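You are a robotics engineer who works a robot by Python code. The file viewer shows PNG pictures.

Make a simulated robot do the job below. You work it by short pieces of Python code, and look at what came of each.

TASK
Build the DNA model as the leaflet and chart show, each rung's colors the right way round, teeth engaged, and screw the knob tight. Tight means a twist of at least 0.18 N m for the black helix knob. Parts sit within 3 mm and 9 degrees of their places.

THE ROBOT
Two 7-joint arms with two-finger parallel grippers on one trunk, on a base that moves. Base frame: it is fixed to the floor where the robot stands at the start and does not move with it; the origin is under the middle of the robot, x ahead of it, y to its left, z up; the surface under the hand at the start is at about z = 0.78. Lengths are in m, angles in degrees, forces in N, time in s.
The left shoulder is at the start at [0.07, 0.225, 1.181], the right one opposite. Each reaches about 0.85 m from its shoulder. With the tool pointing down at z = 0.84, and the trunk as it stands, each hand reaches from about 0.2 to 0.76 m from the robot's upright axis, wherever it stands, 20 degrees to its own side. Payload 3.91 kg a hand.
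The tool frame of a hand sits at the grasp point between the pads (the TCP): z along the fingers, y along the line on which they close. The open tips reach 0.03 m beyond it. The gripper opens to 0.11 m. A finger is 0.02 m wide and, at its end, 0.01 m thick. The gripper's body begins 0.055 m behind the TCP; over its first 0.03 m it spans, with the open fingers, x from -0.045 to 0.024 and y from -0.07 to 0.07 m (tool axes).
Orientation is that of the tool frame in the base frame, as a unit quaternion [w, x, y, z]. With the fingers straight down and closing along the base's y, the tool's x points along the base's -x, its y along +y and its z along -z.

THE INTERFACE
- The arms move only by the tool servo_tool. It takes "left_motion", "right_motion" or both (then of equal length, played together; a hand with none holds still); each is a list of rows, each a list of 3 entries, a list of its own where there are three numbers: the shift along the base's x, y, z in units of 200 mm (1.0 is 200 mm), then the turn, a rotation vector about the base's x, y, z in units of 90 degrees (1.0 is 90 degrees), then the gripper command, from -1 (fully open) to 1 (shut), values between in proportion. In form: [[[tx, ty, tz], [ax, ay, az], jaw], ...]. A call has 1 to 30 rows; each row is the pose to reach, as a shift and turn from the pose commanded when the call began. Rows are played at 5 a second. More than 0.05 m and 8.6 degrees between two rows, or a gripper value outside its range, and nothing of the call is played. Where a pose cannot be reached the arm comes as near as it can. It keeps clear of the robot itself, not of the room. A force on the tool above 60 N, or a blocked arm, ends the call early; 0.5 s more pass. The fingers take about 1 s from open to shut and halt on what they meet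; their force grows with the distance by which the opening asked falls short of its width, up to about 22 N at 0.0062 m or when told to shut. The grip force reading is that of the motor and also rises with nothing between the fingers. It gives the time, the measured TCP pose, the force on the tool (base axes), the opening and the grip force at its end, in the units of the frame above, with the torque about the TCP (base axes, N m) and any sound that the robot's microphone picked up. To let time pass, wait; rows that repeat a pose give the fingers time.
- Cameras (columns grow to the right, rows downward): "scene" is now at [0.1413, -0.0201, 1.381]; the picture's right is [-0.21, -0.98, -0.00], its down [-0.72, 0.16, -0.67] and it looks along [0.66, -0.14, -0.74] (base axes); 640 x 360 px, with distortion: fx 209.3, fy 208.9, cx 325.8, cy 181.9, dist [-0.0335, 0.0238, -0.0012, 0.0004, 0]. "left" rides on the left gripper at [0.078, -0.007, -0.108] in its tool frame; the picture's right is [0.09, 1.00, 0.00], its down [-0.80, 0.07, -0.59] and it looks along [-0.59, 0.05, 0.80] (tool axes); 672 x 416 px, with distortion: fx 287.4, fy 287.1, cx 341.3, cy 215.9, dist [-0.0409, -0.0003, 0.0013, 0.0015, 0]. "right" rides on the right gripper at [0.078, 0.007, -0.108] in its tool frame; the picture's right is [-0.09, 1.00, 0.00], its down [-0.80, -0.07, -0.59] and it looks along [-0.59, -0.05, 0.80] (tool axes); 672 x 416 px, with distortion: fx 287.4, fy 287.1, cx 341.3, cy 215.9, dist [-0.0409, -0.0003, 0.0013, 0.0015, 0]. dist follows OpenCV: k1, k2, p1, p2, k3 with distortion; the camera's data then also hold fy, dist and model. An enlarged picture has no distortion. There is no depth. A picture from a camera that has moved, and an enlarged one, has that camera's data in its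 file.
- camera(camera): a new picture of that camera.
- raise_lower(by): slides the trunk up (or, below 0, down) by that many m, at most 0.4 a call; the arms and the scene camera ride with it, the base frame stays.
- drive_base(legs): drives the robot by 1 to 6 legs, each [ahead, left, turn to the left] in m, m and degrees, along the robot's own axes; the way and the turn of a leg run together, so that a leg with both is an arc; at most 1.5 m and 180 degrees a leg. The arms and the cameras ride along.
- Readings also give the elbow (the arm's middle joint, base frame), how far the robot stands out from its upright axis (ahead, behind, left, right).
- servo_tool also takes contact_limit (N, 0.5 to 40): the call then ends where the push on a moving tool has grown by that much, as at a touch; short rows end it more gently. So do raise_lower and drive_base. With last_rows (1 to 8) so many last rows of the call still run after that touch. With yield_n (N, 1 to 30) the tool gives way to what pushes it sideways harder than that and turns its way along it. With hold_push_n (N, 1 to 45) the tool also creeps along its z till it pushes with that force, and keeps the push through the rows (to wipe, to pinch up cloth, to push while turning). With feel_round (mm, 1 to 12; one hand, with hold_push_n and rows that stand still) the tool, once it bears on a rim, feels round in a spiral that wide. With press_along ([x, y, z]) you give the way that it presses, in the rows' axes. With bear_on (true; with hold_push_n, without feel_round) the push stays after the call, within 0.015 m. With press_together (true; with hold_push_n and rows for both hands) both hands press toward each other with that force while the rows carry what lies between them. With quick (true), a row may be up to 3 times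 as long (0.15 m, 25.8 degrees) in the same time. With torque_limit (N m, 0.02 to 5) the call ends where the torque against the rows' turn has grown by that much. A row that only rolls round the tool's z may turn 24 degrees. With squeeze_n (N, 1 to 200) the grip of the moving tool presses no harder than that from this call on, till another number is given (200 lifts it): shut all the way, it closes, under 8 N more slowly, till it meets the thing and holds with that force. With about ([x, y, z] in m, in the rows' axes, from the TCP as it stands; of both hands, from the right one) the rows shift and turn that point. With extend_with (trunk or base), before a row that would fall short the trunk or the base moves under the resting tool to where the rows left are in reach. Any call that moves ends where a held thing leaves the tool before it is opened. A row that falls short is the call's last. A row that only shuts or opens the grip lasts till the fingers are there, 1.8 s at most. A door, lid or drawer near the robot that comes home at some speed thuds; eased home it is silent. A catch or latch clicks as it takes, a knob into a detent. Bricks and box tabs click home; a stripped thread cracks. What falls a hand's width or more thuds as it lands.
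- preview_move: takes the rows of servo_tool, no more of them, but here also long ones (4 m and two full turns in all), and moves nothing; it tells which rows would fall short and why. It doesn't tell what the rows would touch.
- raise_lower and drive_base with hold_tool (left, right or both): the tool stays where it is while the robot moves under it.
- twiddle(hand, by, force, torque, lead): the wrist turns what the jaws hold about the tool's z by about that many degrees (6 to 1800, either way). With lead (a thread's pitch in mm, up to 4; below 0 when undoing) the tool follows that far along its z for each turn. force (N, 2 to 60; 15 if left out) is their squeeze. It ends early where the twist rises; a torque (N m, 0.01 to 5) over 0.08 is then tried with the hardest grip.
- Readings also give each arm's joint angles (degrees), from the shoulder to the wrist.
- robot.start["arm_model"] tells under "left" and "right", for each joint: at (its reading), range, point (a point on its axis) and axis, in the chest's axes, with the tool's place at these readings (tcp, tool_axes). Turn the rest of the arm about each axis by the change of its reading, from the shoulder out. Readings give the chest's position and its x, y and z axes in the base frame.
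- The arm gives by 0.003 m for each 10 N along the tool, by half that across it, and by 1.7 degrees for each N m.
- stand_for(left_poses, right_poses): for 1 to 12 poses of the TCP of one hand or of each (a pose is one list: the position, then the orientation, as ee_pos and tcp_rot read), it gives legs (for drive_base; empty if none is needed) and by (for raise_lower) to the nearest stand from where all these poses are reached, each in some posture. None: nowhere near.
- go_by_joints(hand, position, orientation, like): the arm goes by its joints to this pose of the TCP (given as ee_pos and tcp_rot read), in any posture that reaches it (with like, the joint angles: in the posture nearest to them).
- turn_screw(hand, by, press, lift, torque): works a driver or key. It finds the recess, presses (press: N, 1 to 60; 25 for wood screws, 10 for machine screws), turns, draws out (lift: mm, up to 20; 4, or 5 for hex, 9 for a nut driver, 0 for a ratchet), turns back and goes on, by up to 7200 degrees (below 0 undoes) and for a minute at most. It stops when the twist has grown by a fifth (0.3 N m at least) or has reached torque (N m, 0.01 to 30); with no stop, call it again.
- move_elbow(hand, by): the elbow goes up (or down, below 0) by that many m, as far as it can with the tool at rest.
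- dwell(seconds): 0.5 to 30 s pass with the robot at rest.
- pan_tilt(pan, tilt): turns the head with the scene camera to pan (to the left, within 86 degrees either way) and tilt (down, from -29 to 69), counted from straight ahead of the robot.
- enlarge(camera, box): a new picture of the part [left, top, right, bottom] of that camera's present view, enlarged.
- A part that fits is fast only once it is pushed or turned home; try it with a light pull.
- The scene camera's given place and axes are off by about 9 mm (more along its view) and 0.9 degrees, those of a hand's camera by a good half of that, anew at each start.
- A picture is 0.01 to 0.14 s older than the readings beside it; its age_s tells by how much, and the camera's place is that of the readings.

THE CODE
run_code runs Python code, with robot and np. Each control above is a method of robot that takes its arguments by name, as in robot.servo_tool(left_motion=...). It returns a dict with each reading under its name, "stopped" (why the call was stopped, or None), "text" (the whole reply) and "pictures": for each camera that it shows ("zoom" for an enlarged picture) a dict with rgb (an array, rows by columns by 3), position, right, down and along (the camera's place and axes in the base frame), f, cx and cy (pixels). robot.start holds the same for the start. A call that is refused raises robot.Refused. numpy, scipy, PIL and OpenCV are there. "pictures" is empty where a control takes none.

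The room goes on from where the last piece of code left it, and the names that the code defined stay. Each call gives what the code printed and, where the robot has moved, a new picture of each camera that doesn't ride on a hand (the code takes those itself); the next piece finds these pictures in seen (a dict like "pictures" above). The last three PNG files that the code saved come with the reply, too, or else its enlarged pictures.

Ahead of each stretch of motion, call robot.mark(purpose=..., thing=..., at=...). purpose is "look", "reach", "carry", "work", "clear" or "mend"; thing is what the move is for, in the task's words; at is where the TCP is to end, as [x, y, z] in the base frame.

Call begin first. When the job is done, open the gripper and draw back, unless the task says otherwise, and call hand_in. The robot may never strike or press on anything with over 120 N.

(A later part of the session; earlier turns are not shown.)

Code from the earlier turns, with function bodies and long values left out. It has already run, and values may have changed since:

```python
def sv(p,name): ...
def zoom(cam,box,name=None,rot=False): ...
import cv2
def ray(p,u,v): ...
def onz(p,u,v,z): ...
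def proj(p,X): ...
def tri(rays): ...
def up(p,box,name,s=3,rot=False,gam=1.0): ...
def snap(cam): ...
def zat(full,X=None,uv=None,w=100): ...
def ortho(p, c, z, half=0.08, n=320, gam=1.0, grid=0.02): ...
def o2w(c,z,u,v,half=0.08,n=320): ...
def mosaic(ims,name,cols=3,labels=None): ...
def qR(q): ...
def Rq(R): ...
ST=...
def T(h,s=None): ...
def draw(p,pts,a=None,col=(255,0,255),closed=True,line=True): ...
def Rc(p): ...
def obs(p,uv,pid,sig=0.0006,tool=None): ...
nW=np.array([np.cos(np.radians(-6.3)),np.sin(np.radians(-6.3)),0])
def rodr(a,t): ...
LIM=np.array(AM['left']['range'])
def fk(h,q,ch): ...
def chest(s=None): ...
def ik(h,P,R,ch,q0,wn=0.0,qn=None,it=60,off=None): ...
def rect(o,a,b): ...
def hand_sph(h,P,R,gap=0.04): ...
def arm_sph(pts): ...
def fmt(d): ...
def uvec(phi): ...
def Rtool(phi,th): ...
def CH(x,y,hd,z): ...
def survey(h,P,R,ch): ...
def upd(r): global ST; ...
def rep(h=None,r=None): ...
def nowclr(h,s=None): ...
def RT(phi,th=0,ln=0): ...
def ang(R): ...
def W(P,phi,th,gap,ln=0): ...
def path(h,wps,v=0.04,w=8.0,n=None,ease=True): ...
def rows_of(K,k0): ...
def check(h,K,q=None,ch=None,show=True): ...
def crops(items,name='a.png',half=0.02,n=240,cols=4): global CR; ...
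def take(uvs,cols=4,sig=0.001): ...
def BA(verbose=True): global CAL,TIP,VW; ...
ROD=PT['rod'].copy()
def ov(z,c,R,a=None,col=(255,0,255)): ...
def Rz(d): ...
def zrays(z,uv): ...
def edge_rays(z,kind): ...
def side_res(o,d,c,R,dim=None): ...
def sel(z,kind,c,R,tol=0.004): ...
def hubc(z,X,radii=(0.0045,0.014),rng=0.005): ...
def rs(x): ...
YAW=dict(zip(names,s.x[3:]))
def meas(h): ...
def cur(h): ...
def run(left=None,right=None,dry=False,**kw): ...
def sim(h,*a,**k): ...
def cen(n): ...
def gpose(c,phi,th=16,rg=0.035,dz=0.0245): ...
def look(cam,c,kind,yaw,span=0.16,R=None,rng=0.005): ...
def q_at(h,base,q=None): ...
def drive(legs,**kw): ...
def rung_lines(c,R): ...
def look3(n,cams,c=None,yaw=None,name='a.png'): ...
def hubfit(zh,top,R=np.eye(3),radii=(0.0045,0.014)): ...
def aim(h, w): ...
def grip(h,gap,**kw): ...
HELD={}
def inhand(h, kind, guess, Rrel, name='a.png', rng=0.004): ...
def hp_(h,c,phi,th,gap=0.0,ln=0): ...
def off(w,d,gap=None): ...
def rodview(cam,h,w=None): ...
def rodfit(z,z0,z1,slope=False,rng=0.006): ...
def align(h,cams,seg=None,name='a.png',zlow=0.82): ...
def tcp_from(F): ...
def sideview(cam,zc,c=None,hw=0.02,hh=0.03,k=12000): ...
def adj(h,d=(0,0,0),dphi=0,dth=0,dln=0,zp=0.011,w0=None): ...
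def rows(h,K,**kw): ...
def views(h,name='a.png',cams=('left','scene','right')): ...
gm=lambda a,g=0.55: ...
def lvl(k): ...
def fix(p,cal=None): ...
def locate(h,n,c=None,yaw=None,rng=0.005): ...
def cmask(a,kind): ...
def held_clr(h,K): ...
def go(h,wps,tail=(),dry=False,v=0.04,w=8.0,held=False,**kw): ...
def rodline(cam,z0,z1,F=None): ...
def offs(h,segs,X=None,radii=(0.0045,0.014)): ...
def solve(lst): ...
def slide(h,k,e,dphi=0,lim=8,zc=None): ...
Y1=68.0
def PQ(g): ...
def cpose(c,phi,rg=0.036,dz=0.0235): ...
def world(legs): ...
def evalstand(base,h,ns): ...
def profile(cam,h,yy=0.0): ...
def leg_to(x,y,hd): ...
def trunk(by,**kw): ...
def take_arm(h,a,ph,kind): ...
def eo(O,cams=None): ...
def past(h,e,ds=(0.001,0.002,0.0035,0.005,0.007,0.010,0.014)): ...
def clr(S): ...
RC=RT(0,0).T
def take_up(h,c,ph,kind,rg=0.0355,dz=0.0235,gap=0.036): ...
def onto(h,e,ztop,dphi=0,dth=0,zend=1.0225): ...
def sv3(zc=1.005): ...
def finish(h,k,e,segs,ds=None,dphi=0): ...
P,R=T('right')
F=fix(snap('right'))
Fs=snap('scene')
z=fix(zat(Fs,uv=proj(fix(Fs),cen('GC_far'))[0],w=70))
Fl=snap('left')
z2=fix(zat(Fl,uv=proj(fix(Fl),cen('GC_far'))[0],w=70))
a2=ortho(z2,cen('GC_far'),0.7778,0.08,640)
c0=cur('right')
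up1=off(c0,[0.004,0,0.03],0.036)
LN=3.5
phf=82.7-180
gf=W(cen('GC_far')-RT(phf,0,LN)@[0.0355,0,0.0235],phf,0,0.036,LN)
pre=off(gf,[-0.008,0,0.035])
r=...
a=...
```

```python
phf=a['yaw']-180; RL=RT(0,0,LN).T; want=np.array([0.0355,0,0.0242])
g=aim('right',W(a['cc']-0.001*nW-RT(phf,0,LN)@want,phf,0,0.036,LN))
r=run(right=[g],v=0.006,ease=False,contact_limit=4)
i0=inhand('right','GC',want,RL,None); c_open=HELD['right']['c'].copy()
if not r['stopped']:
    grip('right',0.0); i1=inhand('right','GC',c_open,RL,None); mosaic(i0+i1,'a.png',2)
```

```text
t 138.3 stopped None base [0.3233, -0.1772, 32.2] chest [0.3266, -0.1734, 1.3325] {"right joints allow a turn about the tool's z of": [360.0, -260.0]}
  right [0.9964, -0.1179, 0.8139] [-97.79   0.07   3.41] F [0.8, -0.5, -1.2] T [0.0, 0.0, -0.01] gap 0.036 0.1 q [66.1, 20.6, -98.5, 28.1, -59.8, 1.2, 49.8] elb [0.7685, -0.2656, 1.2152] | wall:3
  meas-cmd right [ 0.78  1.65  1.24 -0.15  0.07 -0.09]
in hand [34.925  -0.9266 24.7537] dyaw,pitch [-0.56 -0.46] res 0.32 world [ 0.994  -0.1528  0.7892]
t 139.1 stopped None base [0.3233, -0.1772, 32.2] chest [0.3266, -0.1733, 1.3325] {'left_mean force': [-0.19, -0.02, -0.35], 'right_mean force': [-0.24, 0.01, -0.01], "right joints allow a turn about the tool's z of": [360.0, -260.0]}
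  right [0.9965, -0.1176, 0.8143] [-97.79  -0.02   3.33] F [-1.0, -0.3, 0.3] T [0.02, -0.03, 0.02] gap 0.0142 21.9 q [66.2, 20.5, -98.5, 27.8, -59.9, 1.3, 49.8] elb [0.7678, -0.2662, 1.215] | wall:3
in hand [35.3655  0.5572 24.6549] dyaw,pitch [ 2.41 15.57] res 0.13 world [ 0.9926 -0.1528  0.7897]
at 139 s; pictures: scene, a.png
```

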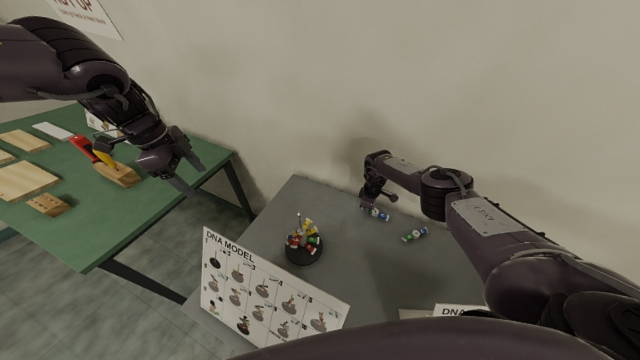

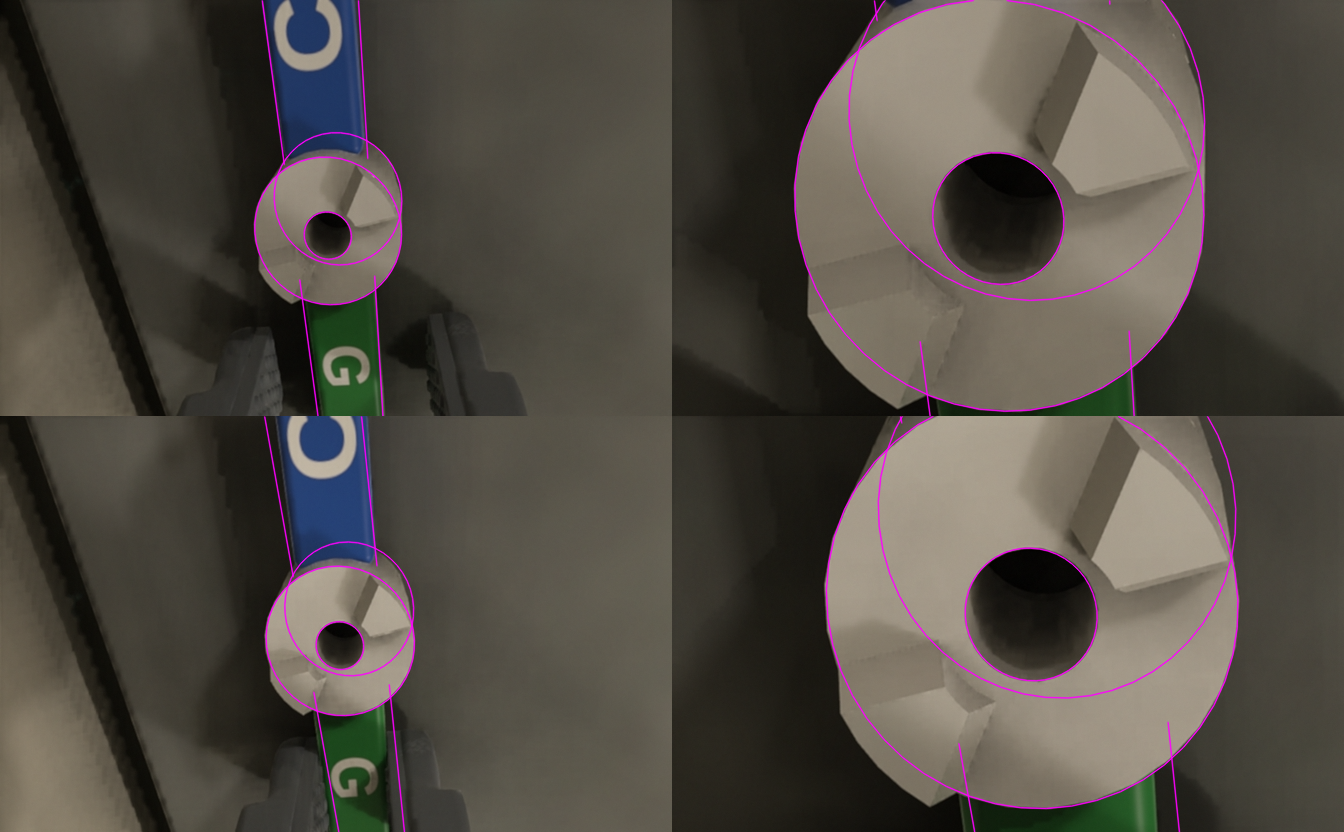

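```python
HELD['right']['R']=RC; HELD['right']['c']=np.array([0.0354,0.0001,0.0247])
ph=Y1+144-180; c0=cur('right'); hv=hp_('right',ROD+[0,0,0.015],ph,0)
robot.mark(purpose='carry',thing='rung 5 (C-G) onto the rod',at=hp_('right',lvl(5),ph,0)[:3].tolist())
r=go('right',[off(c0,[-0.025,0.003,0.03]),W([0.83,-0.06,1.05],-35,0,0),off(hv,[0,0,0.02])],tail=[off(hv,[0,0,d]) for d in (0.012,0.005,0,0)],held=True)
i1=inhand('right','GC',HELD['right']['c'],RC,None); HELD['right']['R']=RC
O=offs('right',{'left':(0.92,0.985)})
P,R=T('right'); zh=HELD['right']['zh']; t=np.linspace(0,6.283,60)
draw(zh,P+(HELD['right']['c']+np.c_[0.0045*np.cos(t),0.0045*np.sin(t),0*t+0.006])@R.T,i1[1],(0,255,0))
mosaic([i1[1],snap('right')['rgb'],rodview('left','right')[1],rodview('scene','right')[1]],'a.png',2)
mosaic([sideview('left',1.02,hh=0.03)[0]],'b.png',1)
```

```text
right 24 rows; ikerr 0.0001 wall:17 rod:44 qend [  96.   15. -101.   92.  -80.    6.  -13.] elb [ 0.7807 -0.2234  1.3618]
held wall:60 rod:19
every row is in reach
t 144.9 stopped None base [0.3233, -0.1772, 32.2] chest [0.3262, -0.1724, 1.332] {"right joints allow a turn about the tool's z of": [180.0, -180.0]}
  right [0.7196, 0.0545, 1.0527] [32.16  0.36 -0.01] F [0.4, -0.4, 0.1] T [0.03, -0.02, -0.01] gap 0.0141 22.0 q [110.2, 11.1, -117.0, 96.4, -65.2, 17.3, -5.9] elb [0.7586, -0.2151, 1.4268] | rod:43
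  meas-cmd [ 0.99  1.93  0.4   0.16  0.36 -0.01]
in hand [35.3211 -0.1548 24.735 ] dyaw,pitch [ 0.6  -1.98] res 0.28 world [0.7493 0.0733 1.0277]
left n [0.91 0.41] rod [1.03 2.87 3.93] res 0.048 offset plumb 1.41, by line 1.16
at 145 s; pictures: scene, a.png, b.png
```

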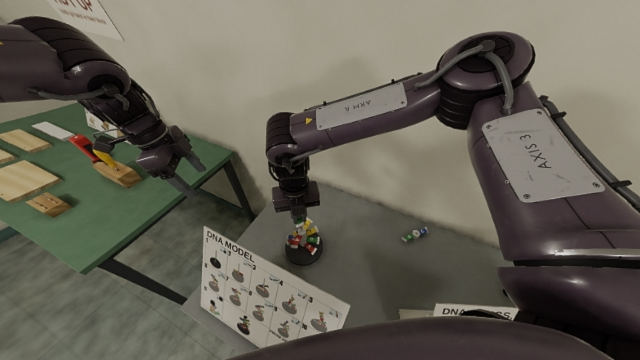

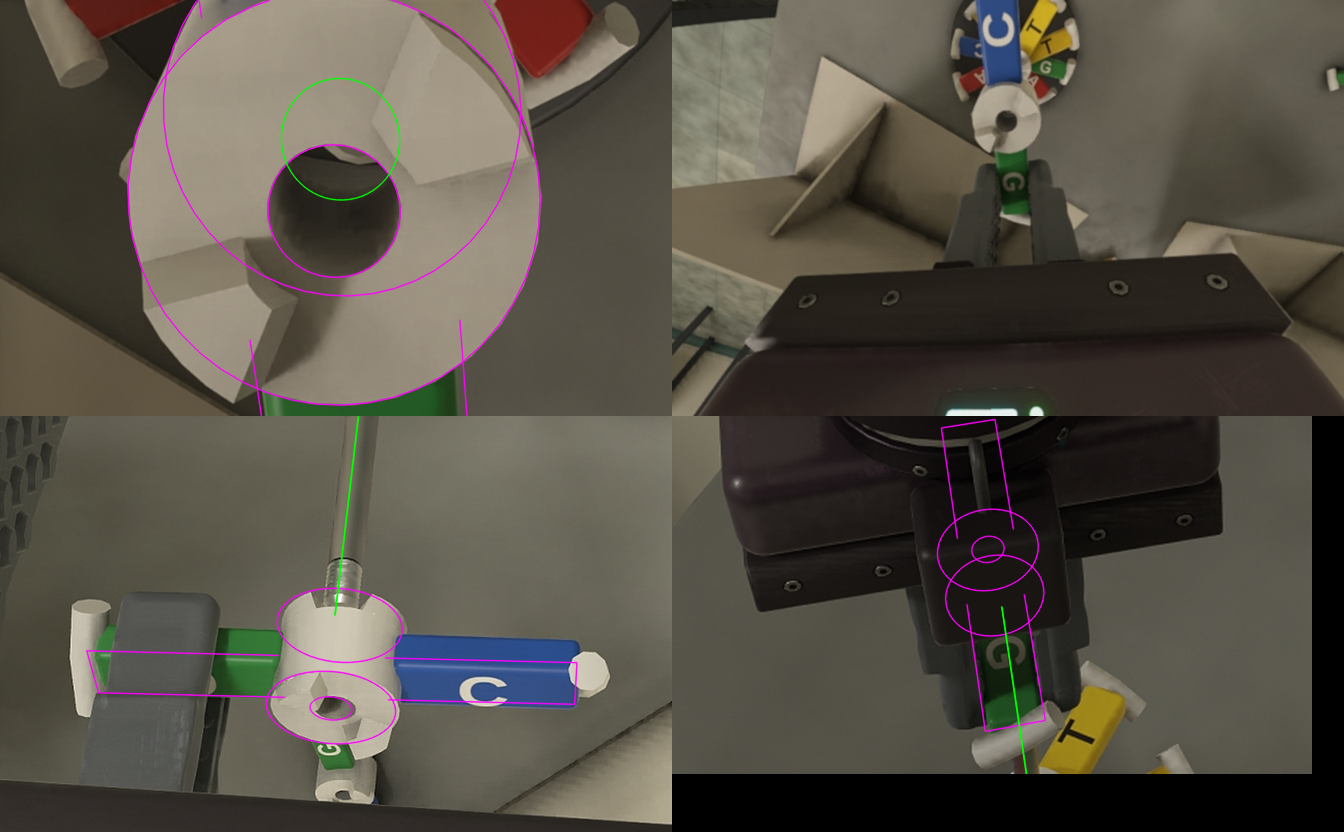

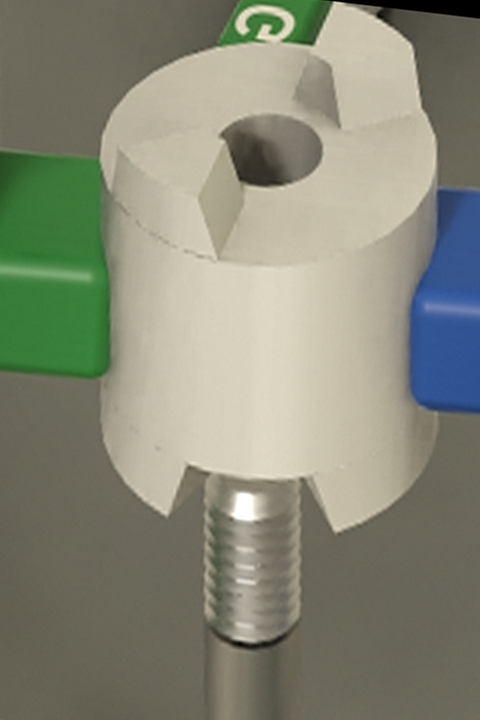

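```python
def tipview(h,e0=None,ztip=None,name='a.png'):
    old=dict(HELD[h]); inhand(h,old['kind'],old['c'],old['R'],None); HELD[h]['R']=old['R']
    P,R=T(h); top=P+R@(HELD[h]['c']+0.011*HELD[h]['R'][:,2]); F=snap(h); z=fix(zat(F,uv=proj(fix(F),top)[0],w=70))
    X=np.array([top[0],top[1],ROD[2] if ztip is None else ztip]); a=gm(ortho(z,X,X[2],0.01,600),0.6).copy()
    cv2.circle(a,(300,300),90,(0,255,0),1,cv2.LINE_AA)
    t=hubc(z,X,(0.003,),rng=0.0025); print('hub-tip',(top-t)[:2]*1e3,'top z',top[2])
    cv2.circle(a,(int(300-(t[1]-X[1])*30000),int(300-(t[0]-X[0])*30000)),90,(255,0,255),1,cv2.LINE_AA)
    b=gm(ortho(HELD[h]['zh'],top,top[2]-0.017,0.02,600),0.6).copy(); cv2.circle(b,(300,300),210,(0,255,0),1,cv2.LINE_AA);cv2.circle(b,(300,300),67,(0,255,0),1,cv2.LINE_AA)
    mosaic([a,b],name,2); return (top-t)
e=tipview('right')
```

```text
in hand [35.3248 -0.1508 24.7249] dyaw,pitch [ 0.64 -1.84] res 0.24 world [0.7493 0.0733 1.0278]
hub-tip [1.     0.0417] top z 1.0387521808610605
at 145 s; pictures: a.png
```

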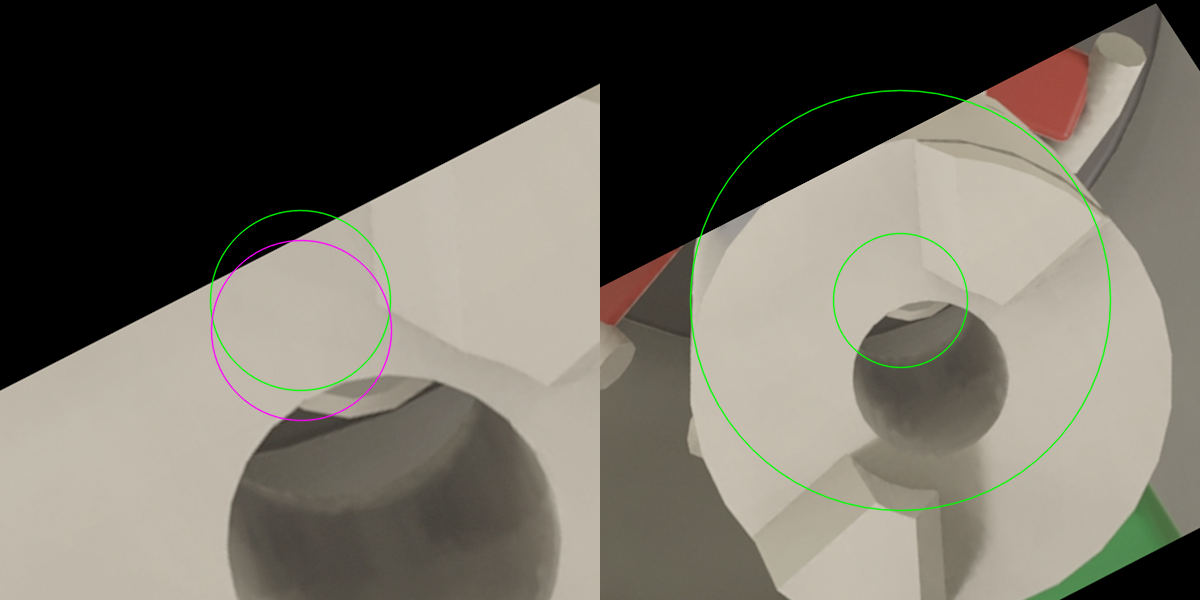

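```python
r=onto('right',[0.00055,0.00175,0],1.0385,dphi=-0.4)
O=offs('right',{'left':(0.92,0.978)})
e=tipview('right'); mosaic([sideview('left',1.008,hh=0.025)[0]],'b.png',1)
```

```text
t 146.2 stopped None base [0.3233, -0.1772, 32.2] chest [0.3262, -0.1724, 1.332] {"right joints allow a turn about the tool's z of": [180.0, -180.0]}
  right [0.7188, 0.0519, 1.0371] [31.58  0.42 -0.24] F [0.4, 0.1, 0.0] T [0.02, 0.02, 0.01] gap 0.0141 22.4 q [108.4, 10.9, -117.9, 96.0, -64.2, 15.6, -5.5] elb [0.7647, -0.2139, 1.4142] | rod:33
left n [0.91 0.41] rod [1.09 3.38 3.94] res 0.071 offset plumb 0.57, by line 0.32
in hand [35.3238 -0.1742 24.6982] dyaw,pitch [ 0.73 -1.54] res 0.29 world [0.7487 0.0704 1.0121]
hub-tip [1.0417 0.125 ] top z 1.0231398796531868
at 146 s; pictures: scene, a.png, b.png
```

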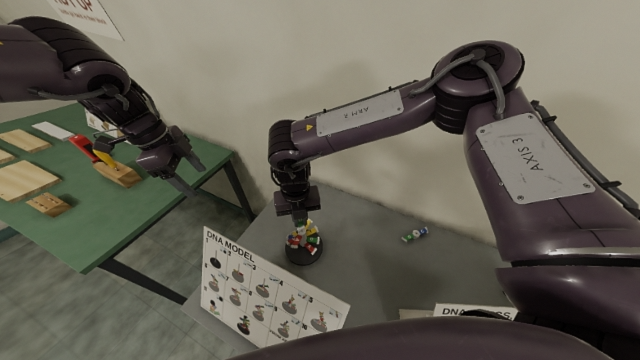

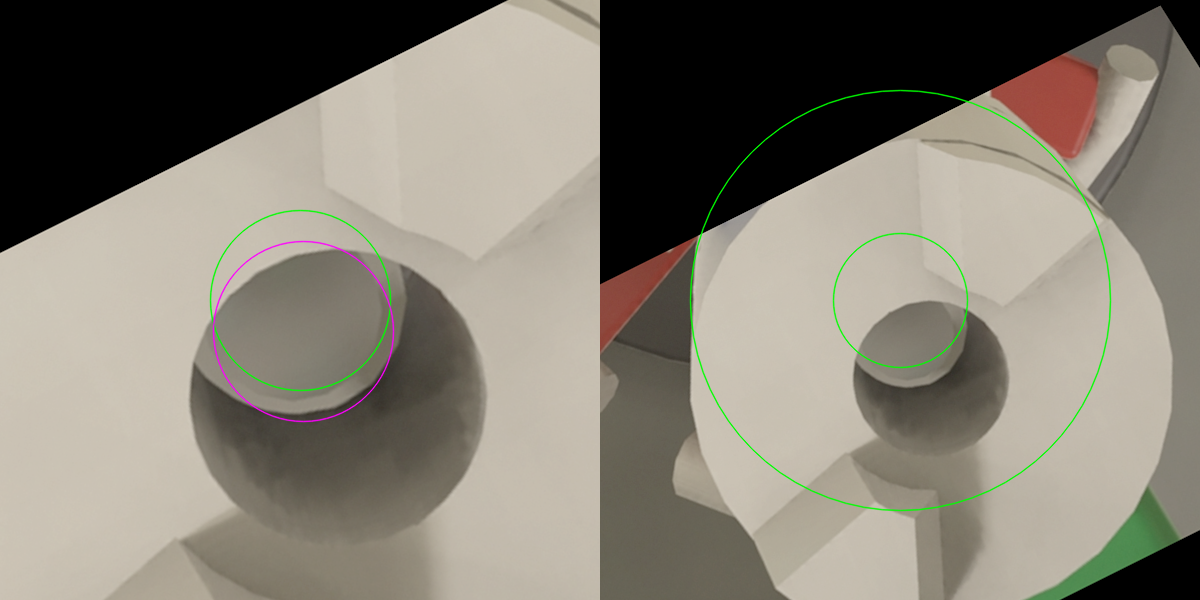

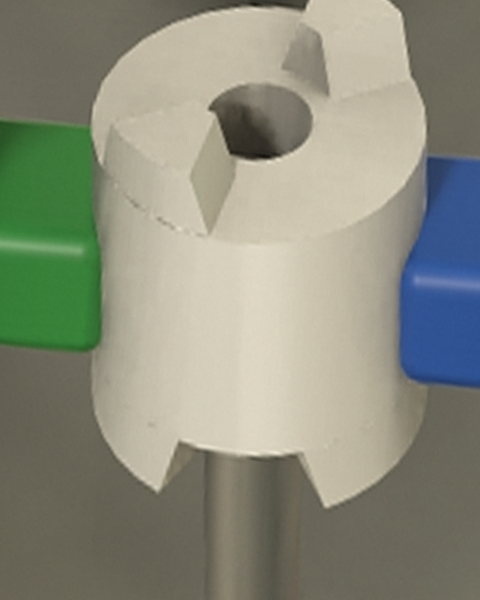

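```python
r=finish('right',5,[0.00065,-0.00025,0],{'left':(0.92,0.965)})
```

```text
t 148.0 stopped None base [0.3233, -0.1772, 32.2] chest [0.3263, -0.1724, 1.332] {"right joints allow a turn about the tool's z of": [180.0, -180.0]}
  right [0.7184, 0.0518, 1.0232] [31.58  0.31 -0.27] F [0.5, -0.5, -0.6] T [-0.01, -0.01, -0.01] gap 0.0141 21.7 q [106.7, 10.2, -118.6, 95.2, -63.4, 14.3, -5.6] elb [0.7625, -0.208, 1.4058] | rod:26
left n [0.91 0.41] rod [1.09 2.4  3.97] res 0.056 offset plumb -0.19, by line -0.35
e [-0.3161 -0.144 ]
t 151.8 stopped None base [0.3233, -0.1772, 32.2] chest [0.3263, -0.1723, 1.3319] {"right joints allow a turn about the tool's z of": [190.0, -180.0]}
  right [0.7184, 0.0527, 0.9393] [31.58  0.42 -0.24] F [0.1, -0.5, -0.5] T [-0.04, 0.0, -0.03] gap 0.0141 21.8 q [96.6, 7.0, -123.6, 88.3, -57.5, 7.7, -8.2] elb [0.7654, -0.189, 1.354] | rod:6 stack:32
t 153.1 stopped stopped in row 4 (right hand): the force on the tool changed by as much as was asked; the commanded pose now lies on the row's line, as far along as the tool got base [0.3233, -0.1772, 32.2] chest [0.3264, -0.1724, 1.3319] {"right joints allow a turn about the tool's z of": [190.0, -180.0], 'stopped in row 4 (right hand)': "the force on the tool changed by as much as was asked; the commanded pose now lies on the row's line, as far along as the tool got"}
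  right [0.7174, 0.0533, 0.936] [31.58  0.42 -0.24] F [0.7, -0.5, -0.2] T [0.01, 0.02, -0.03] gap 0.0141 22.0 q [96.3, 6.9, -123.7, 88.0, -57.4, 7.5, -8.3] elb [0.765, -0.1904, 1.3529] | rod:7 stack:29
hub centre [0.7473 0.0718 0.911 ] want [0.7487 0.0712 0.9108]
at 153 s; pictures: scene, a.png
```

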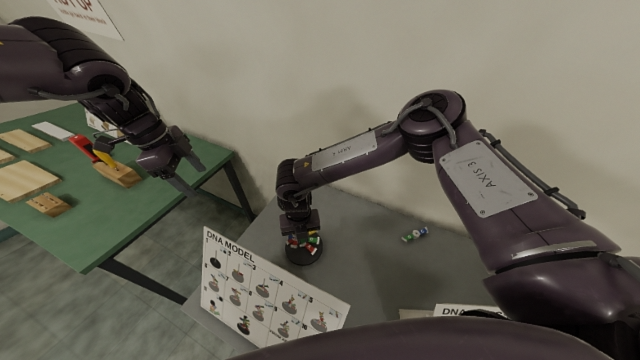

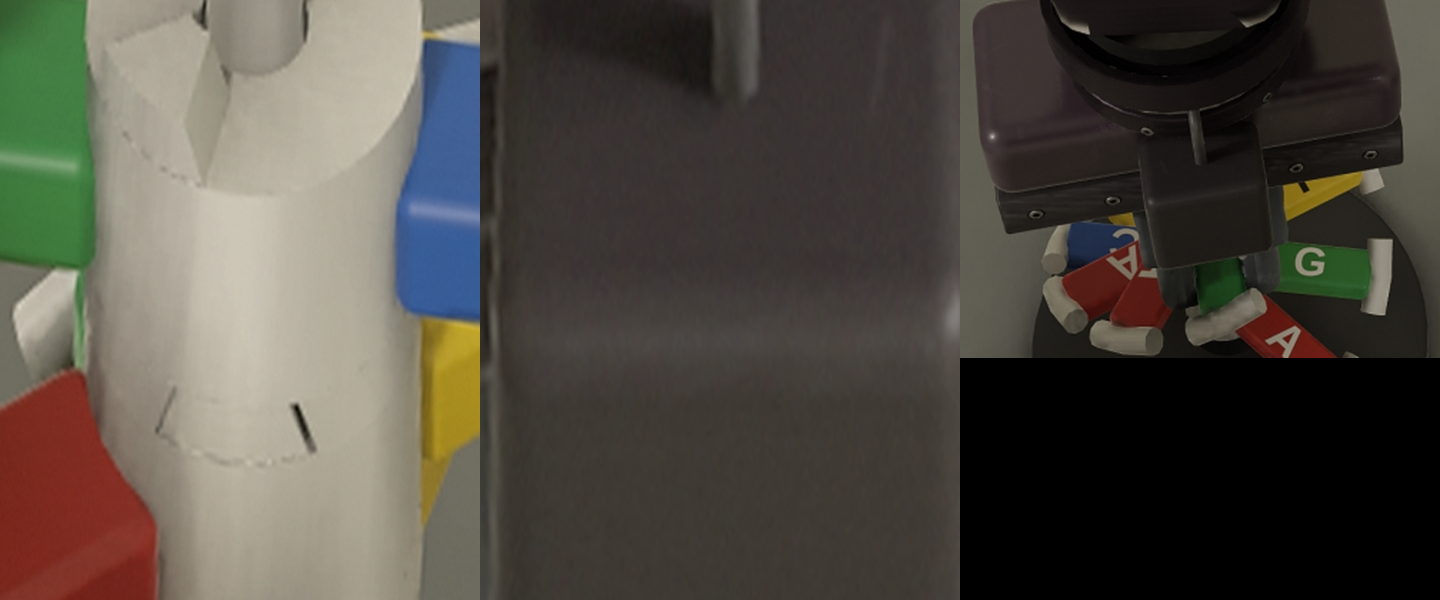

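```python
STACK=5
def family(h,w,ch,q0,steps=8):
    R=RT(*w[3:6]); q,e=ik(h,w[:3],R,ch,q0); out=[q]
    for sg in (1,-1):
        qq=q.copy(); prev=None
        for i in range(steps):
            p,_,pts,axs=fk(h,qq,ch); J=np.concatenate([np.cross(axs,p-pts).T,0.3*axs.T]); nv=np.linalg.svd(J)[2][-1]
            nv=nv*np.sign(nv[2])*sg if prev is None else nv*np.sign(nv@prev); prev=nv
            qq,e=ik(h,w[:3],R,ch,np.clip(qq+nv*12,LIM[:,0],LIM[:,1]))
            if e>1e-3 or min(np.abs(qq-x).max() for x in out)<1: break
            out=out+[qq] if sg>0 else [qq]+out
    for qq in out:
        pts=fk(h,qq,ch)[2]; print('   ',qq.round(),pts[3].round(2),fmt(clr(arm_sph(pts))))
phn=YAW['AT_near']; gn=W(cpose(cen('AT_near'),phn,0.0355,0.0235)[0],phn,0,0.036)
print('hand',fmt(clr(hand_sph('right',gn[:3],RT(phn)))))
for base in [(0.318,-0.175,32.2,1.332),(0.318,-0.175,32.2,1.43)]:
    for dz in (0,0.1):
        print(base,dz); family('right',off(gn,[0,0,dz]),CH(*base),[63,31,-138,121,-40,-49,-124],6)
for dz in np.arange(0,0.3,0.03): print(dz,fmt(clr(hand_sph('right',gn[:3]+[0,0,dz],RT(phn)))))
```

```text
hand leaflet:30 chart:51
(0.318, -0.175, 32.2, 1.332) 0
    [  71.   23. -147.  124.  -36.  -46. -116.] [ 0.78 -0.28  1.23] leaflet:18 chart:53
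    [  69.   26. -145.  124.  -37.  -47. -119.] [ 0.78 -0.3   1.22] leaflet:20 chart:48
    [  65.   33. -139.  123.  -40.  -49. -124.] [ 0.78 -0.34  1.21] leaflet:25 chart:36
    [  59.   38. -132.  123.  -42.  -51. -130.] [ 0.77 -0.37  1.2 ] leaflet:30 chart:24
    [  53.   43. -126.  123.  -44.  -53. -136.] [ 0.76 -0.4   1.19] leaflet:36 chart:12
    [  47.   47. -118.  123.  -45.  -55. -141.] [ 0.74 -0.42  1.18] leaflet:42 chart:3
    [  40.   50. -111.  123.  -46.  -57. -146.] [ 0.73 -0.45  1.17] leaflet:47 chart:-4 cribs:74
    [  33.   52. -103.  123.  -46.  -58. -151.] [ 0.71 -0.46  1.16] leaflet:47 chart:-8 cribs:64
    [  25.   54.  -95.  123.  -46.  -60. -156.] [ 0.69 -0.48  1.16] leaflet:47 chart:-12 cribs:56
(0.318, -0.175, 32.2, 1.332) 0.1
    [  91.   12. -147.  142.  -46.  -41.  -88.] [ 0.78 -0.21  1.32] leaflet:68
    [  88.   17. -144.  142.  -51.  -42.  -91.] [ 0.79 -0.24  1.31] leaflet:68
    [  83.   24. -139.  142.  -57.  -43.  -94.] [ 0.79 -0.28  1.28] leaflet:68
    [  77.   30. -134.  142.  -63.  -45.  -97.] [ 0.79 -0.31  1.26] leaflet:68
    [  71.   35. -128.  141.  -69.  -47.  -99.] [ 0.79 -0.34  1.24] leaflet:68
    [  64.   39. -121.  141.  -74.  -49. -102.] [ 0.78 -0.37  1.22] leaflet:68
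    [  57.   43. -114.  141.  -79.  -50. -103.] [ 0.77 -0.39  1.2 ] leaflet:68
    [  50.   45. -106.  140.  -84.  -52. -105.] [ 0.75 -0.41  1.18] leaflet:68
(0.318, -0.175, 32.2, 1.43) 0
    [  57.   22. -147.  103.  -23.  -42. -131.] [ 0.75 -0.29  1.26] leaflet:33 chart:49
    [  55.   26. -143.  103.  -24.  -44. -136.] [ 0.75 -0.32  1.26] leaflet:37 chart:41
    [  50.   31. -136.  103.  -25.  -45. -143.] [ 0.74 -0.35  1.25] leaflet:43 chart:31
    [  45.   36. -129.  103.  -25.  -47. -150.] [ 0.73 -0.38  1.24] leaflet:47 chart:23
    [  40.   40. -122.  103.  -25.  -49. -157.] [ 0.72 -0.4   1.24] leaflet:47 chart:16
    [  34.   43. -115.  103.  -25.  -50. -163.] [ 0.71 -0.42  1.23] leaflet:47 chart:11
    [  27.   45. -107.  103.  -24.  -51. -170.] [ 0.69 -0.44  1.23] leaflet:47 chart:9
    [  25.   46. -104.  103.  -24.  -52. -172.] [ 0.69 -0.45  1.23] leaflet:47 chart:8
(0.318, -0.175, 32.2, 1.43) 0.1
    [  71.   23. -147.  124.  -37.  -46. -116.] [ 0.78 -0.28  1.33] leaflet:68
    [  69.   27. -145.  124.  -38.  -47. -118.] [ 0.78 -0.3   1.32] leaflet:68
    [  65.   33. -139.  124.  -41.  -49. -124.] [ 0.78 -0.34  1.31] leaflet:68
    [  59.   38. -132.  124.  -43.  -51. -130.] [ 0.77 -0.37  1.3 ] leaflet:68
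    [  53.   43. -125.  123.  -45.  -53. -135.] [ 0.76 -0.4   1.28] leaflet:68
    [  47.   47. -118.  123.  -46.  -55. -141.] [ 0.74 -0.42  1.28] leaflet:68
    [  40.   50. -111.  123.  -47.  -57. -146.] [ 0.73 -0.45  1.27] leaflet:68
    [  33.   52. -103.  123.  -47.  -58. -151.] [ 0.71 -0.46  1.26] leaflet:68 chart:77
    [  25.   54.  -95.  123.  -47.  -60. -155.] [ 0.69 -0.48  1.26] leaflet:68 chart:73
0.0 leaflet:30 chart:51
0.03 leaflet:40 chart:56
0.06 leaflet:42 chart:63
0.09 leaflet:36 chart:67
0.12 leaflet:35 chart:72
0.15 leaflet:35 chart:79
0.18 leaflet:39
0.21 leaflet:55
0.24 leaflet:65
0.27 leaflet:77
at 153 s; pictures: none, as the robot has not moved
```

```python
for base in [(0.318,-0.10,32.2,1.332),(0.318,-0.10,32.2,1.43),(0.22,-0.08,32.2,1.332),(0.25,-0.06,32.2,1.332),(0.2,-0.04,32.2,1.332)]:
    print(base); family('right',gn,CH(*base),[55,45,-125,115,-40,-49,-134],3)
    evalstand(base,'right',['r6'])
```

```text
(0.318, -0.1, 32.2, 1.332)
    [  60.   54. -147.  127.  -14.  -53. -161.] [ 0.76 -0.38  1.23] leaflet:47 chart:9
    [  59.   56. -145.  127.  -14.  -54. -162.] [ 0.75 -0.38  1.23] leaflet:47 chart:8
    [  53.   60. -138.  127.  -14.  -54. -168.] [ 0.74 -0.41  1.23] leaflet:47 chart:4
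    [  47.   63. -132.  127.  -14.  -54. -172.] [ 0.73 -0.42  1.22] leaflet:47 chart:2
(0.318, -0.1, 32.2, 1.332) right
   r6 [  86.   30. -107.  103.  -72.   -7.  -54.] rod:8 stack:27
(0.318, -0.1, 32.2, 1.43)
    [  51.   39. -147.  107.   -7.  -46. -156.] [ 0.75 -0.32  1.27] leaflet:47 chart:30
    [  48.   42. -143.  107.   -7.  -46. -160.] [ 0.74 -0.33  1.27] leaflet:47 chart:27
    [  43.   47. -136.  107.   -7.  -46. -166.] [ 0.73 -0.36  1.26] leaflet:47 chart:23
    [  38.   50. -129.  107.   -8.  -47. -172.] [ 0.72 -0.38  1.26] leaflet:47 chart:20
(0.318, -0.1, 32.2, 1.43) right
   r6 [  75.   26. -111.   91.  -62.  -13.  -62.] rod:8 stack:27
(0.22, -0.08, 32.2, 1.332)
    [  74.   69. -147.  123.  -23.  -37. -169.] [ 0.64 -0.41  1.28] leaflet:47 chart:36
    [  70.   71. -143.  123.  -24.  -38. -170.] [ 0.64 -0.42  1.28] leaflet:47 chart:35
    [  65.   73. -137.  123.  -25.  -38. -172.] [ 0.63 -0.43  1.28] leaflet:47 chart:34
(0.22, -0.08, 32.2, 1.332) right
   r6 [  89.   34. -111.   90.  -69.   -0.  -70.] rod:8 stack:27
(0.25, -0.06, 32.2, 1.332)
    [  68.   70. -147.  125.  -18.  -41. -172.] [ 0.67 -0.4   1.28] leaflet:39 chart:32
(0.25, -0.06, 32.2, 1.332) right
   r6 [  89.   38. -111.   99.  -69.   -4.  -66.] rod:8 stack:27
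(0.2, -0.04, 32.2, 1.332)
    [  76.   75. -147.  121.  -26.  -33. -172.] [ 0.61 -0.39  1.29] leaflet:30 chart:50
(0.2, -0.04, 32.2, 1.332) right
   r6 [  91.   41. -113.   92.  -68.    0.  -75.] rod:8 stack:27
at 153 s; pictures: none, as the robot has not moved
```

```python
for base in [(0.32,-0.22,32.2,1.332),(0.315,-0.245,32.2,1.332)]:
    print(base); family('right',gn,CH(*base),[55,30,-125,115,-50,-49,-120],3)
    evalstand(base,'right',['r6','GC_r','r7','GC2','r8','spacer','knob'])
```

```text
(0.32, -0.22, 32.2, 1.332)
    [  73.   14. -143.  120.  -43.  -40. -105.] [ 0.77 -0.28  1.23] leaflet:14 chart:62
    [  68.   20. -137.  120.  -47.  -43. -110.] [ 0.77 -0.31  1.21] leaflet:16 chart:49
    [  63.   26. -131.  119.  -50.  -45. -116.] [ 0.77 -0.35  1.2 ] leaflet:18 chart:36
    [  57.   31. -125.  119.  -54.  -48. -121.] [ 0.76 -0.38  1.18] leaflet:22 chart:23
    [  51.   35. -118.  119.  -56.  -51. -125.] [ 0.75 -0.4   1.17] leaflet:26 chart:11
    [  44.   38. -110.  118.  -59.  -53. -130.] [ 0.74 -0.43  1.15] leaflet:30 chart:0 cribs:78
    [  38.   40. -103.  118.  -60.  -56. -135.] [ 0.72 -0.45  1.14] leaflet:35 chart:-9 cribs:64
(0.32, -0.22, 32.2, 1.332) right
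   r6 [  84.    8. -104.   76.  -74.   -2.  -58.] rod:8 stack:27
   GC_r [  57.   76. -136.   46.  -15.   36.  132.] chart:72 wall:45
   r7 [ 80.   3. -92.  62. -83.  -8.  78.] rod:12 stack:50
   GC2 [  86.   46. -144.   72.  -34.   13. -157.] wall:36
   r8 [  98.   -0. -117.   71.  -66.   17. -125.] rod:12 stack:72
   spacer [  26.   45. -129.  124.   10.  -73.  -41.] chart:29 cribs:54
   knob [  75.   91. -135.   79.  -30.   10.   35.] chart:55 cribs:39
(0.315, -0.245, 32.2, 1.332)
    [  73.   12. -140.  117.  -45.  -37. -104.] [ 0.76 -0.29  1.23] leaflet:16 chart:61
    [  68.   18. -134.  117.  -50.  -40. -109.] [ 0.77 -0.33  1.21] leaflet:17 chart:48
    [  63.   23. -128.  116.  -54.  -43. -114.] [ 0.76 -0.36  1.19] leaflet:18 chart:35
    [  57.   28. -121.  116.  -57.  -46. -118.] [ 0.76 -0.38  1.18] leaflet:21 chart:22
    [  51.   31. -114.  116.  -61.  -49. -123.] [ 0.75 -0.41  1.16] leaflet:24 chart:11
    [  44.   34. -107.  115.  -63.  -52. -127.] [ 0.73 -0.43  1.14] leaflet:27 chart:-0 cribs:74
    [  37.   36.  -99.  115.  -66.  -55. -132.] [ 0.71 -0.46  1.13] leaflet:32 chart:-10 cribs:59
(0.315, -0.245, 32.2, 1.332) right
   r6 [  84.    3. -104.   67.  -74.    0.  -61.] rod:8 stack:27
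   GC_r [  61.   77. -134.   50.  -21.   32.  128.] chart:75 wall:45
   r7 [ 79.  -3. -90.  51. -84.  -9.  72.] rod:12 stack:50
   GC2 [  85.   42. -143.   69.  -35.   14. -155.] wall:36
   r8 [  97.   -6. -119.   62.  -67.   20. -127.] rod:12 stack:72
   spacer [  23.   44. -117.  123.  -13.  -74.  -26.] chart:23 cribs:52
   knob [  75.   90. -133.   81.  -32.    8.   37.] chart:55 cribs:39
at 153 s; pictures: none, as the robot has not moved
```

```python
c0=cur('right'); up1=off(c0,[-0.003,-0.002,0.035],0.036); pre=off(gn,[0,0,0.05])
wpn=[up1,W([0.70,-0.09,1.0],85,0,0.036),W([0.605,-0.222,0.975],135,0,0.036),W([0.53,-0.236,0.895],phn,0,0.036),pre]
K=path('right',wpn,0.028,8); q=np.array(ST['right_joint angles'])
for k in K[3:]: q=check('right',[k],q)
```

```text
right 1 rows; ikerr 0.0001 leaflet:75 rod:58 stack:65 qend [ 106.   15. -124.  103.  -58.    9.  -19.] elb [ 0.7757 -0.2296  1.4026]
right 1 rows; ikerr 0.0 leaflet:75 rod:75 stack:76 qend [ 108.   18. -126.  108.  -57.    8.  -26.] elb [ 0.7784 -0.2449  1.4114]
right 1 rows; ikerr 0.0 leaflet:75 rod:79 qend [ 110.   21. -127.  112.  -56.    7.  -33.] elb [ 0.7802 -0.2602  1.4192]
right 1 rows; ikerr 0.0 leaflet:77 qend [ 112.   23. -129.  116.  -55.    6.  -41.] elb [ 0.7812 -0.2754  1.4262]
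right 1 rows; ikerr 0.0 leaflet:78 qend [ 114.   26. -132.  120.  -53.    4.  -49.] elb [ 0.7815 -0.2907  1.4323]
right 1 rows; ikerr 0.0 leaflet:78 qend [ 116.   28. -134.  124.  -52.    3.  -57.] elb [ 0.7812 -0.3058  1.4375]
right 1 rows; ikerr 0.0 leaflet:73 qend [ 117.   31. -136.  128.  -51.    1.  -64.] elb [ 0.7805 -0.32    1.4414]
right 1 rows; ikerr 0.0 leaflet:65 qend [ 119.   33. -139.  132.  -51.   -1.  -72.] elb [ 0.7795 -0.3331  1.444 ]
right 1 rows; ikerr 0.0 leaflet:57 qend [ 120.   35. -142.  136.  -50.   -4.  -79.] elb [ 0.7786 -0.3446  1.4451]
right 1 rows; ikerr 0.0 leaflet:60 qend [ 121.   37. -144.  140.  -49.   -8.  -87.] elb [ 0.7781 -0.354   1.4445]
right 1 rows; ikerr 0.0 leaflet:52 chart:61 qend [ 120.   38. -147.  143.  -48.  -12.  -94.] elb [ 0.7791 -0.361   1.44  ]
right 1 rows; ikerr 0.011 leaflet:37 chart:47 qend [ 115.   39. -147.  144.  -49.  -16. -101.] elb [ 0.7857 -0.3636  1.4203]
right 1 rows; ikerr 0.0193 leaflet:32 chart:47 qend [ 110.   37. -147.  144.  -48.  -22. -104.] elb [ 0.7925 -0.3457  1.401 ]
right 1 rows; ikerr 0.0172 leaflet:36 chart:48 qend [ 104.   32. -147.  144.  -47.  -28. -104.] elb [ 0.7975 -0.3204  1.3775]
right 1 rows; ikerr 0.0082 leaflet:42 chart:51 qend [  98.   29. -147.  144.  -47.  -35. -102.] elb [ 0.799  -0.2996  1.3517]
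right 1 rows; ikerr 0.0 leaflet:43 chart:54 qend [  92.   26. -147.  143.  -46.  -40. -102.] elb [ 0.7977 -0.2843  1.3238]
right 1 rows; ikerr 0.0 leaflet:45 chart:57 qend [  85.   24. -147.  139.  -45.  -44. -103.] elb [ 0.7936 -0.2746  1.2928]
right 1 rows; ikerr 0.0 leaflet:45 chart:60 qend [  81.   22. -147.  135.  -44.  -45. -104.] elb [ 0.7891 -0.2683  1.2738]
right 1 rows; ikerr 0.0001 leaflet:36 chart:60 qend [  80.   21. -147.  133.  -43.  -45. -105.] elb [ 0.7869 -0.2658  1.2658]
at 153 s; pictures: none, as the robot has not moved
```

```python
robot.mark(purpose='clear',thing='rung 5',at=off(c0,[0,0,0.09])[:3].tolist())
grip('right',0.036)
trunk(0.09)
wpn=[W([0.685,-0.1,1.025],85,0,0.036),W([0.60,-0.224,0.985],135,0,0.036),W([0.528,-0.236,0.905],phn,0,0.036),pre]
K=path('right',wpn,0.028,8); q=np.array(ST['right_joint angles'])
for k in K[8:]: q=check('right',[k],q)
go('right',wpn,tail=[pre],v=0.028,dry=True)
```

```text
t 153.9 stopped None base [0.3233, -0.1772, 32.2] chest [0.3262, -0.1724, 1.332] {'left_mean force': [0.08, 0.02, 0.32], 'right_mean force': [0.01, -0.2, -0.02], "right joints allow a turn about the tool's z of": [190.0, -180.0]}
  right [0.719, 0.053, 0.9381] [31.58 -0.13 -0.39] F [0.1, -0.6, 0.2] T [0.0, 0.01, 0.0] gap 0.0361 0.1 q [96.4, 7.0, -123.8, 88.5, -57.4, 6.9, -8.0] elb [0.7669, -0.1918, 1.3544] | rod:6 stack:17
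t 155.6 stopped None base [0.3233, -0.1772, 32.2] chest [0.3268, -0.1718, 1.4218] {}
  left [0.6603, 0.3032, 1.2664] [118.16  12.15  -0.05] F [0.0, 0.3, -0.2] T [0.03, -0.01, -0.01] gap 0.0762 0.2 q [130.0, 39.0, -131.6, 89.9, -66.2, 38.8, 45.2] elb [0.33, 0.3088, 1.5681] | 
  right [0.7184, 0.0542, 1.0246] [31.58 -0.02 -0.36] F [0.0, 0.7, 0.5] T [0.03, -0.04, -0.01] gap 0.0361 0.0 q [96.2, 6.9, -123.7, 88.1, -57.5, 6.9, -8.2] elb [0.7606, -0.1884, 1.4412] | rod:30
right 1 rows; ikerr 0.0001 leaflet:67 qend [ 109.   26. -143.  125.  -43.   -9.  -67.] elb [ 0.7895 -0.2873  1.4958]
right 1 rows; ikerr 0.0 leaflet:60 qend [ 109.   27. -146.  128.  -41.  -12.  -75.] elb [ 0.7901 -0.2937  1.4969]
right 1 rows; ikerr 0.0 leaflet:58 qend [ 107.   30. -147.  131.  -42.  -16.  -84.] elb [ 0.7941 -0.3102  1.4859]
right 1 rows; ikerr 0.0 leaflet:67 chart:79 qend [ 104.   34. -147.  133.  -43.  -21.  -93.] elb [ 0.7977 -0.3296  1.4696]
right 1 rows; ikerr 0.0 leaflet:58 chart:59 qend [ 100.   38. -147.  135.  -44.  -26. -103.] elb [ 0.7994 -0.3474  1.4505]
right 1 rows; ikerr 0.0 leaflet:46 chart:50 qend [  96.   40. -147.  136.  -44.  -31. -111.] elb [ 0.7999 -0.3564  1.4289]
right 1 rows; ikerr 0.0 leaflet:42 chart:47 qend [  90.   38. -147.  135.  -42.  -36. -115.] elb [ 0.8004 -0.3461  1.4065]
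right 1 rows; ikerr 0.0 leaflet:44 chart:50 qend [  85.   35. -147.  133.  -41.  -40. -117.] elb [ 0.7987 -0.3319  1.3823]
right 1 rows; ikerr 0.0 leaflet:39 chart:54 qend [  79.   32. -147.  130.  -39.  -44. -118.] elb [ 0.7941 -0.3192  1.3573]
right 1 rows; ikerr 0.0 leaflet:41 chart:57 qend [  74.   29. -147.  127.  -36.  -46. -120.] elb [ 0.7872 -0.3101  1.3328]
right 1 rows; ikerr 0.0 leaflet:43 chart:59 qend [  69.   27. -147.  122.  -33.  -47. -123.] elb [ 0.7792 -0.3045  1.3113]
right 1 rows; ikerr 0.0 leaflet:44 chart:61 qend [  67.   25. -147.  118.  -31.  -46. -124.] elb [ 0.7728 -0.2982  1.2977]
right 1 rows; ikerr 0.0001 leaflet:45 chart:60 qend [  65.   25. -147.  116.  -30.  -46. -125.] elb [ 0.7697 -0.2956  1.2919]
right 22 rows; ikerr 0.0001 leaflet:39 chart:47 rod:34 qend [  65.   25. -147.  116.  -30.  -46. -125.] elb [ 0.7697 -0.2956  1.2919]
every row is in reach
at 156 s; pictures: scene
```

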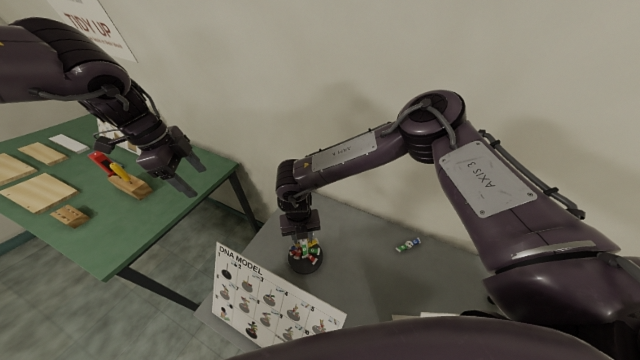

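```python
robot.mark(purpose='reach',thing='rung 6 (A-T) between the cards, by its yellow arm',at=gn[:3].tolist())
r=go('right',wpn,tail=[pre],v=0.026)
a=locate('right','AT_near'); b=look('scene',lvl(5),'GC',Y1+144)
mosaic([a['im'],snap('right')['rgb'],b['im'],snap('left')['rgb']],'a.png',2)
family('right',gn,chest(),ST['right_joint angles'],2)
```

```text
right 22 rows; ikerr 0.0001 leaflet:39 chart:47 rod:34 qend [  65.   25. -147.  116.  -30.  -46. -125.] elb [ 0.7697 -0.2956  1.2919]
every row is in reach
t 160.1 stopped None base [0.3233, -0.1772, 32.2] chest [0.3261, -0.1723, 1.4218] {"right joints allow a turn about the tool's z of": [360.0, -50.0]}
  right [0.5199, -0.2323, 0.8632] [143.89   0.18   0.54] F [0.2, 0.1, -0.5] T [-0.03, 0.01, 0.02] gap 0.0361 0.0 q [52.9, 39.3, -130.5, 116.1, -35.2, -50.7, -140.8] elb [0.7525, -0.3848, 1.2683] | leaflet:45 chart:58
  meas-cmd [ 0.7  -1.64  0.89  0.33  0.18  0.54]
right centre [ 0.4924 -0.2093  0.7888] yaw 143.82 armdz -2.67 res 0.12 291
by size [ 0.4925 -0.2093  0.7887]
scene centre [0.7479 0.0709 0.9108] yaw 211.47 armdz -44.69 res 0.1 202
    [  58.   24. -146.  105.  -24.  -43. -132.] [ 0.75 -0.3   1.26] leaflet:34 chart:46
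    [  54.   30. -140.  105.  -25.  -45. -139.] [ 0.75 -0.34  1.25] leaflet:40 chart:35
    [  49.   35. -133.  105.  -26.  -47. -146.] [ 0.74 -0.37  1.25] leaflet:46 chart:26
    [  44.   39. -126.  105.  -26.  -48. -153.] [ 0.73 -0.39  1.24] leaflet:47 chart:18
    [  38.   42. -119.  105.  -26.  -50. -160.] [ 0.72 -0.42  1.23] leaflet:47 chart:12
at 160 s; pictures: scene, a.png
```

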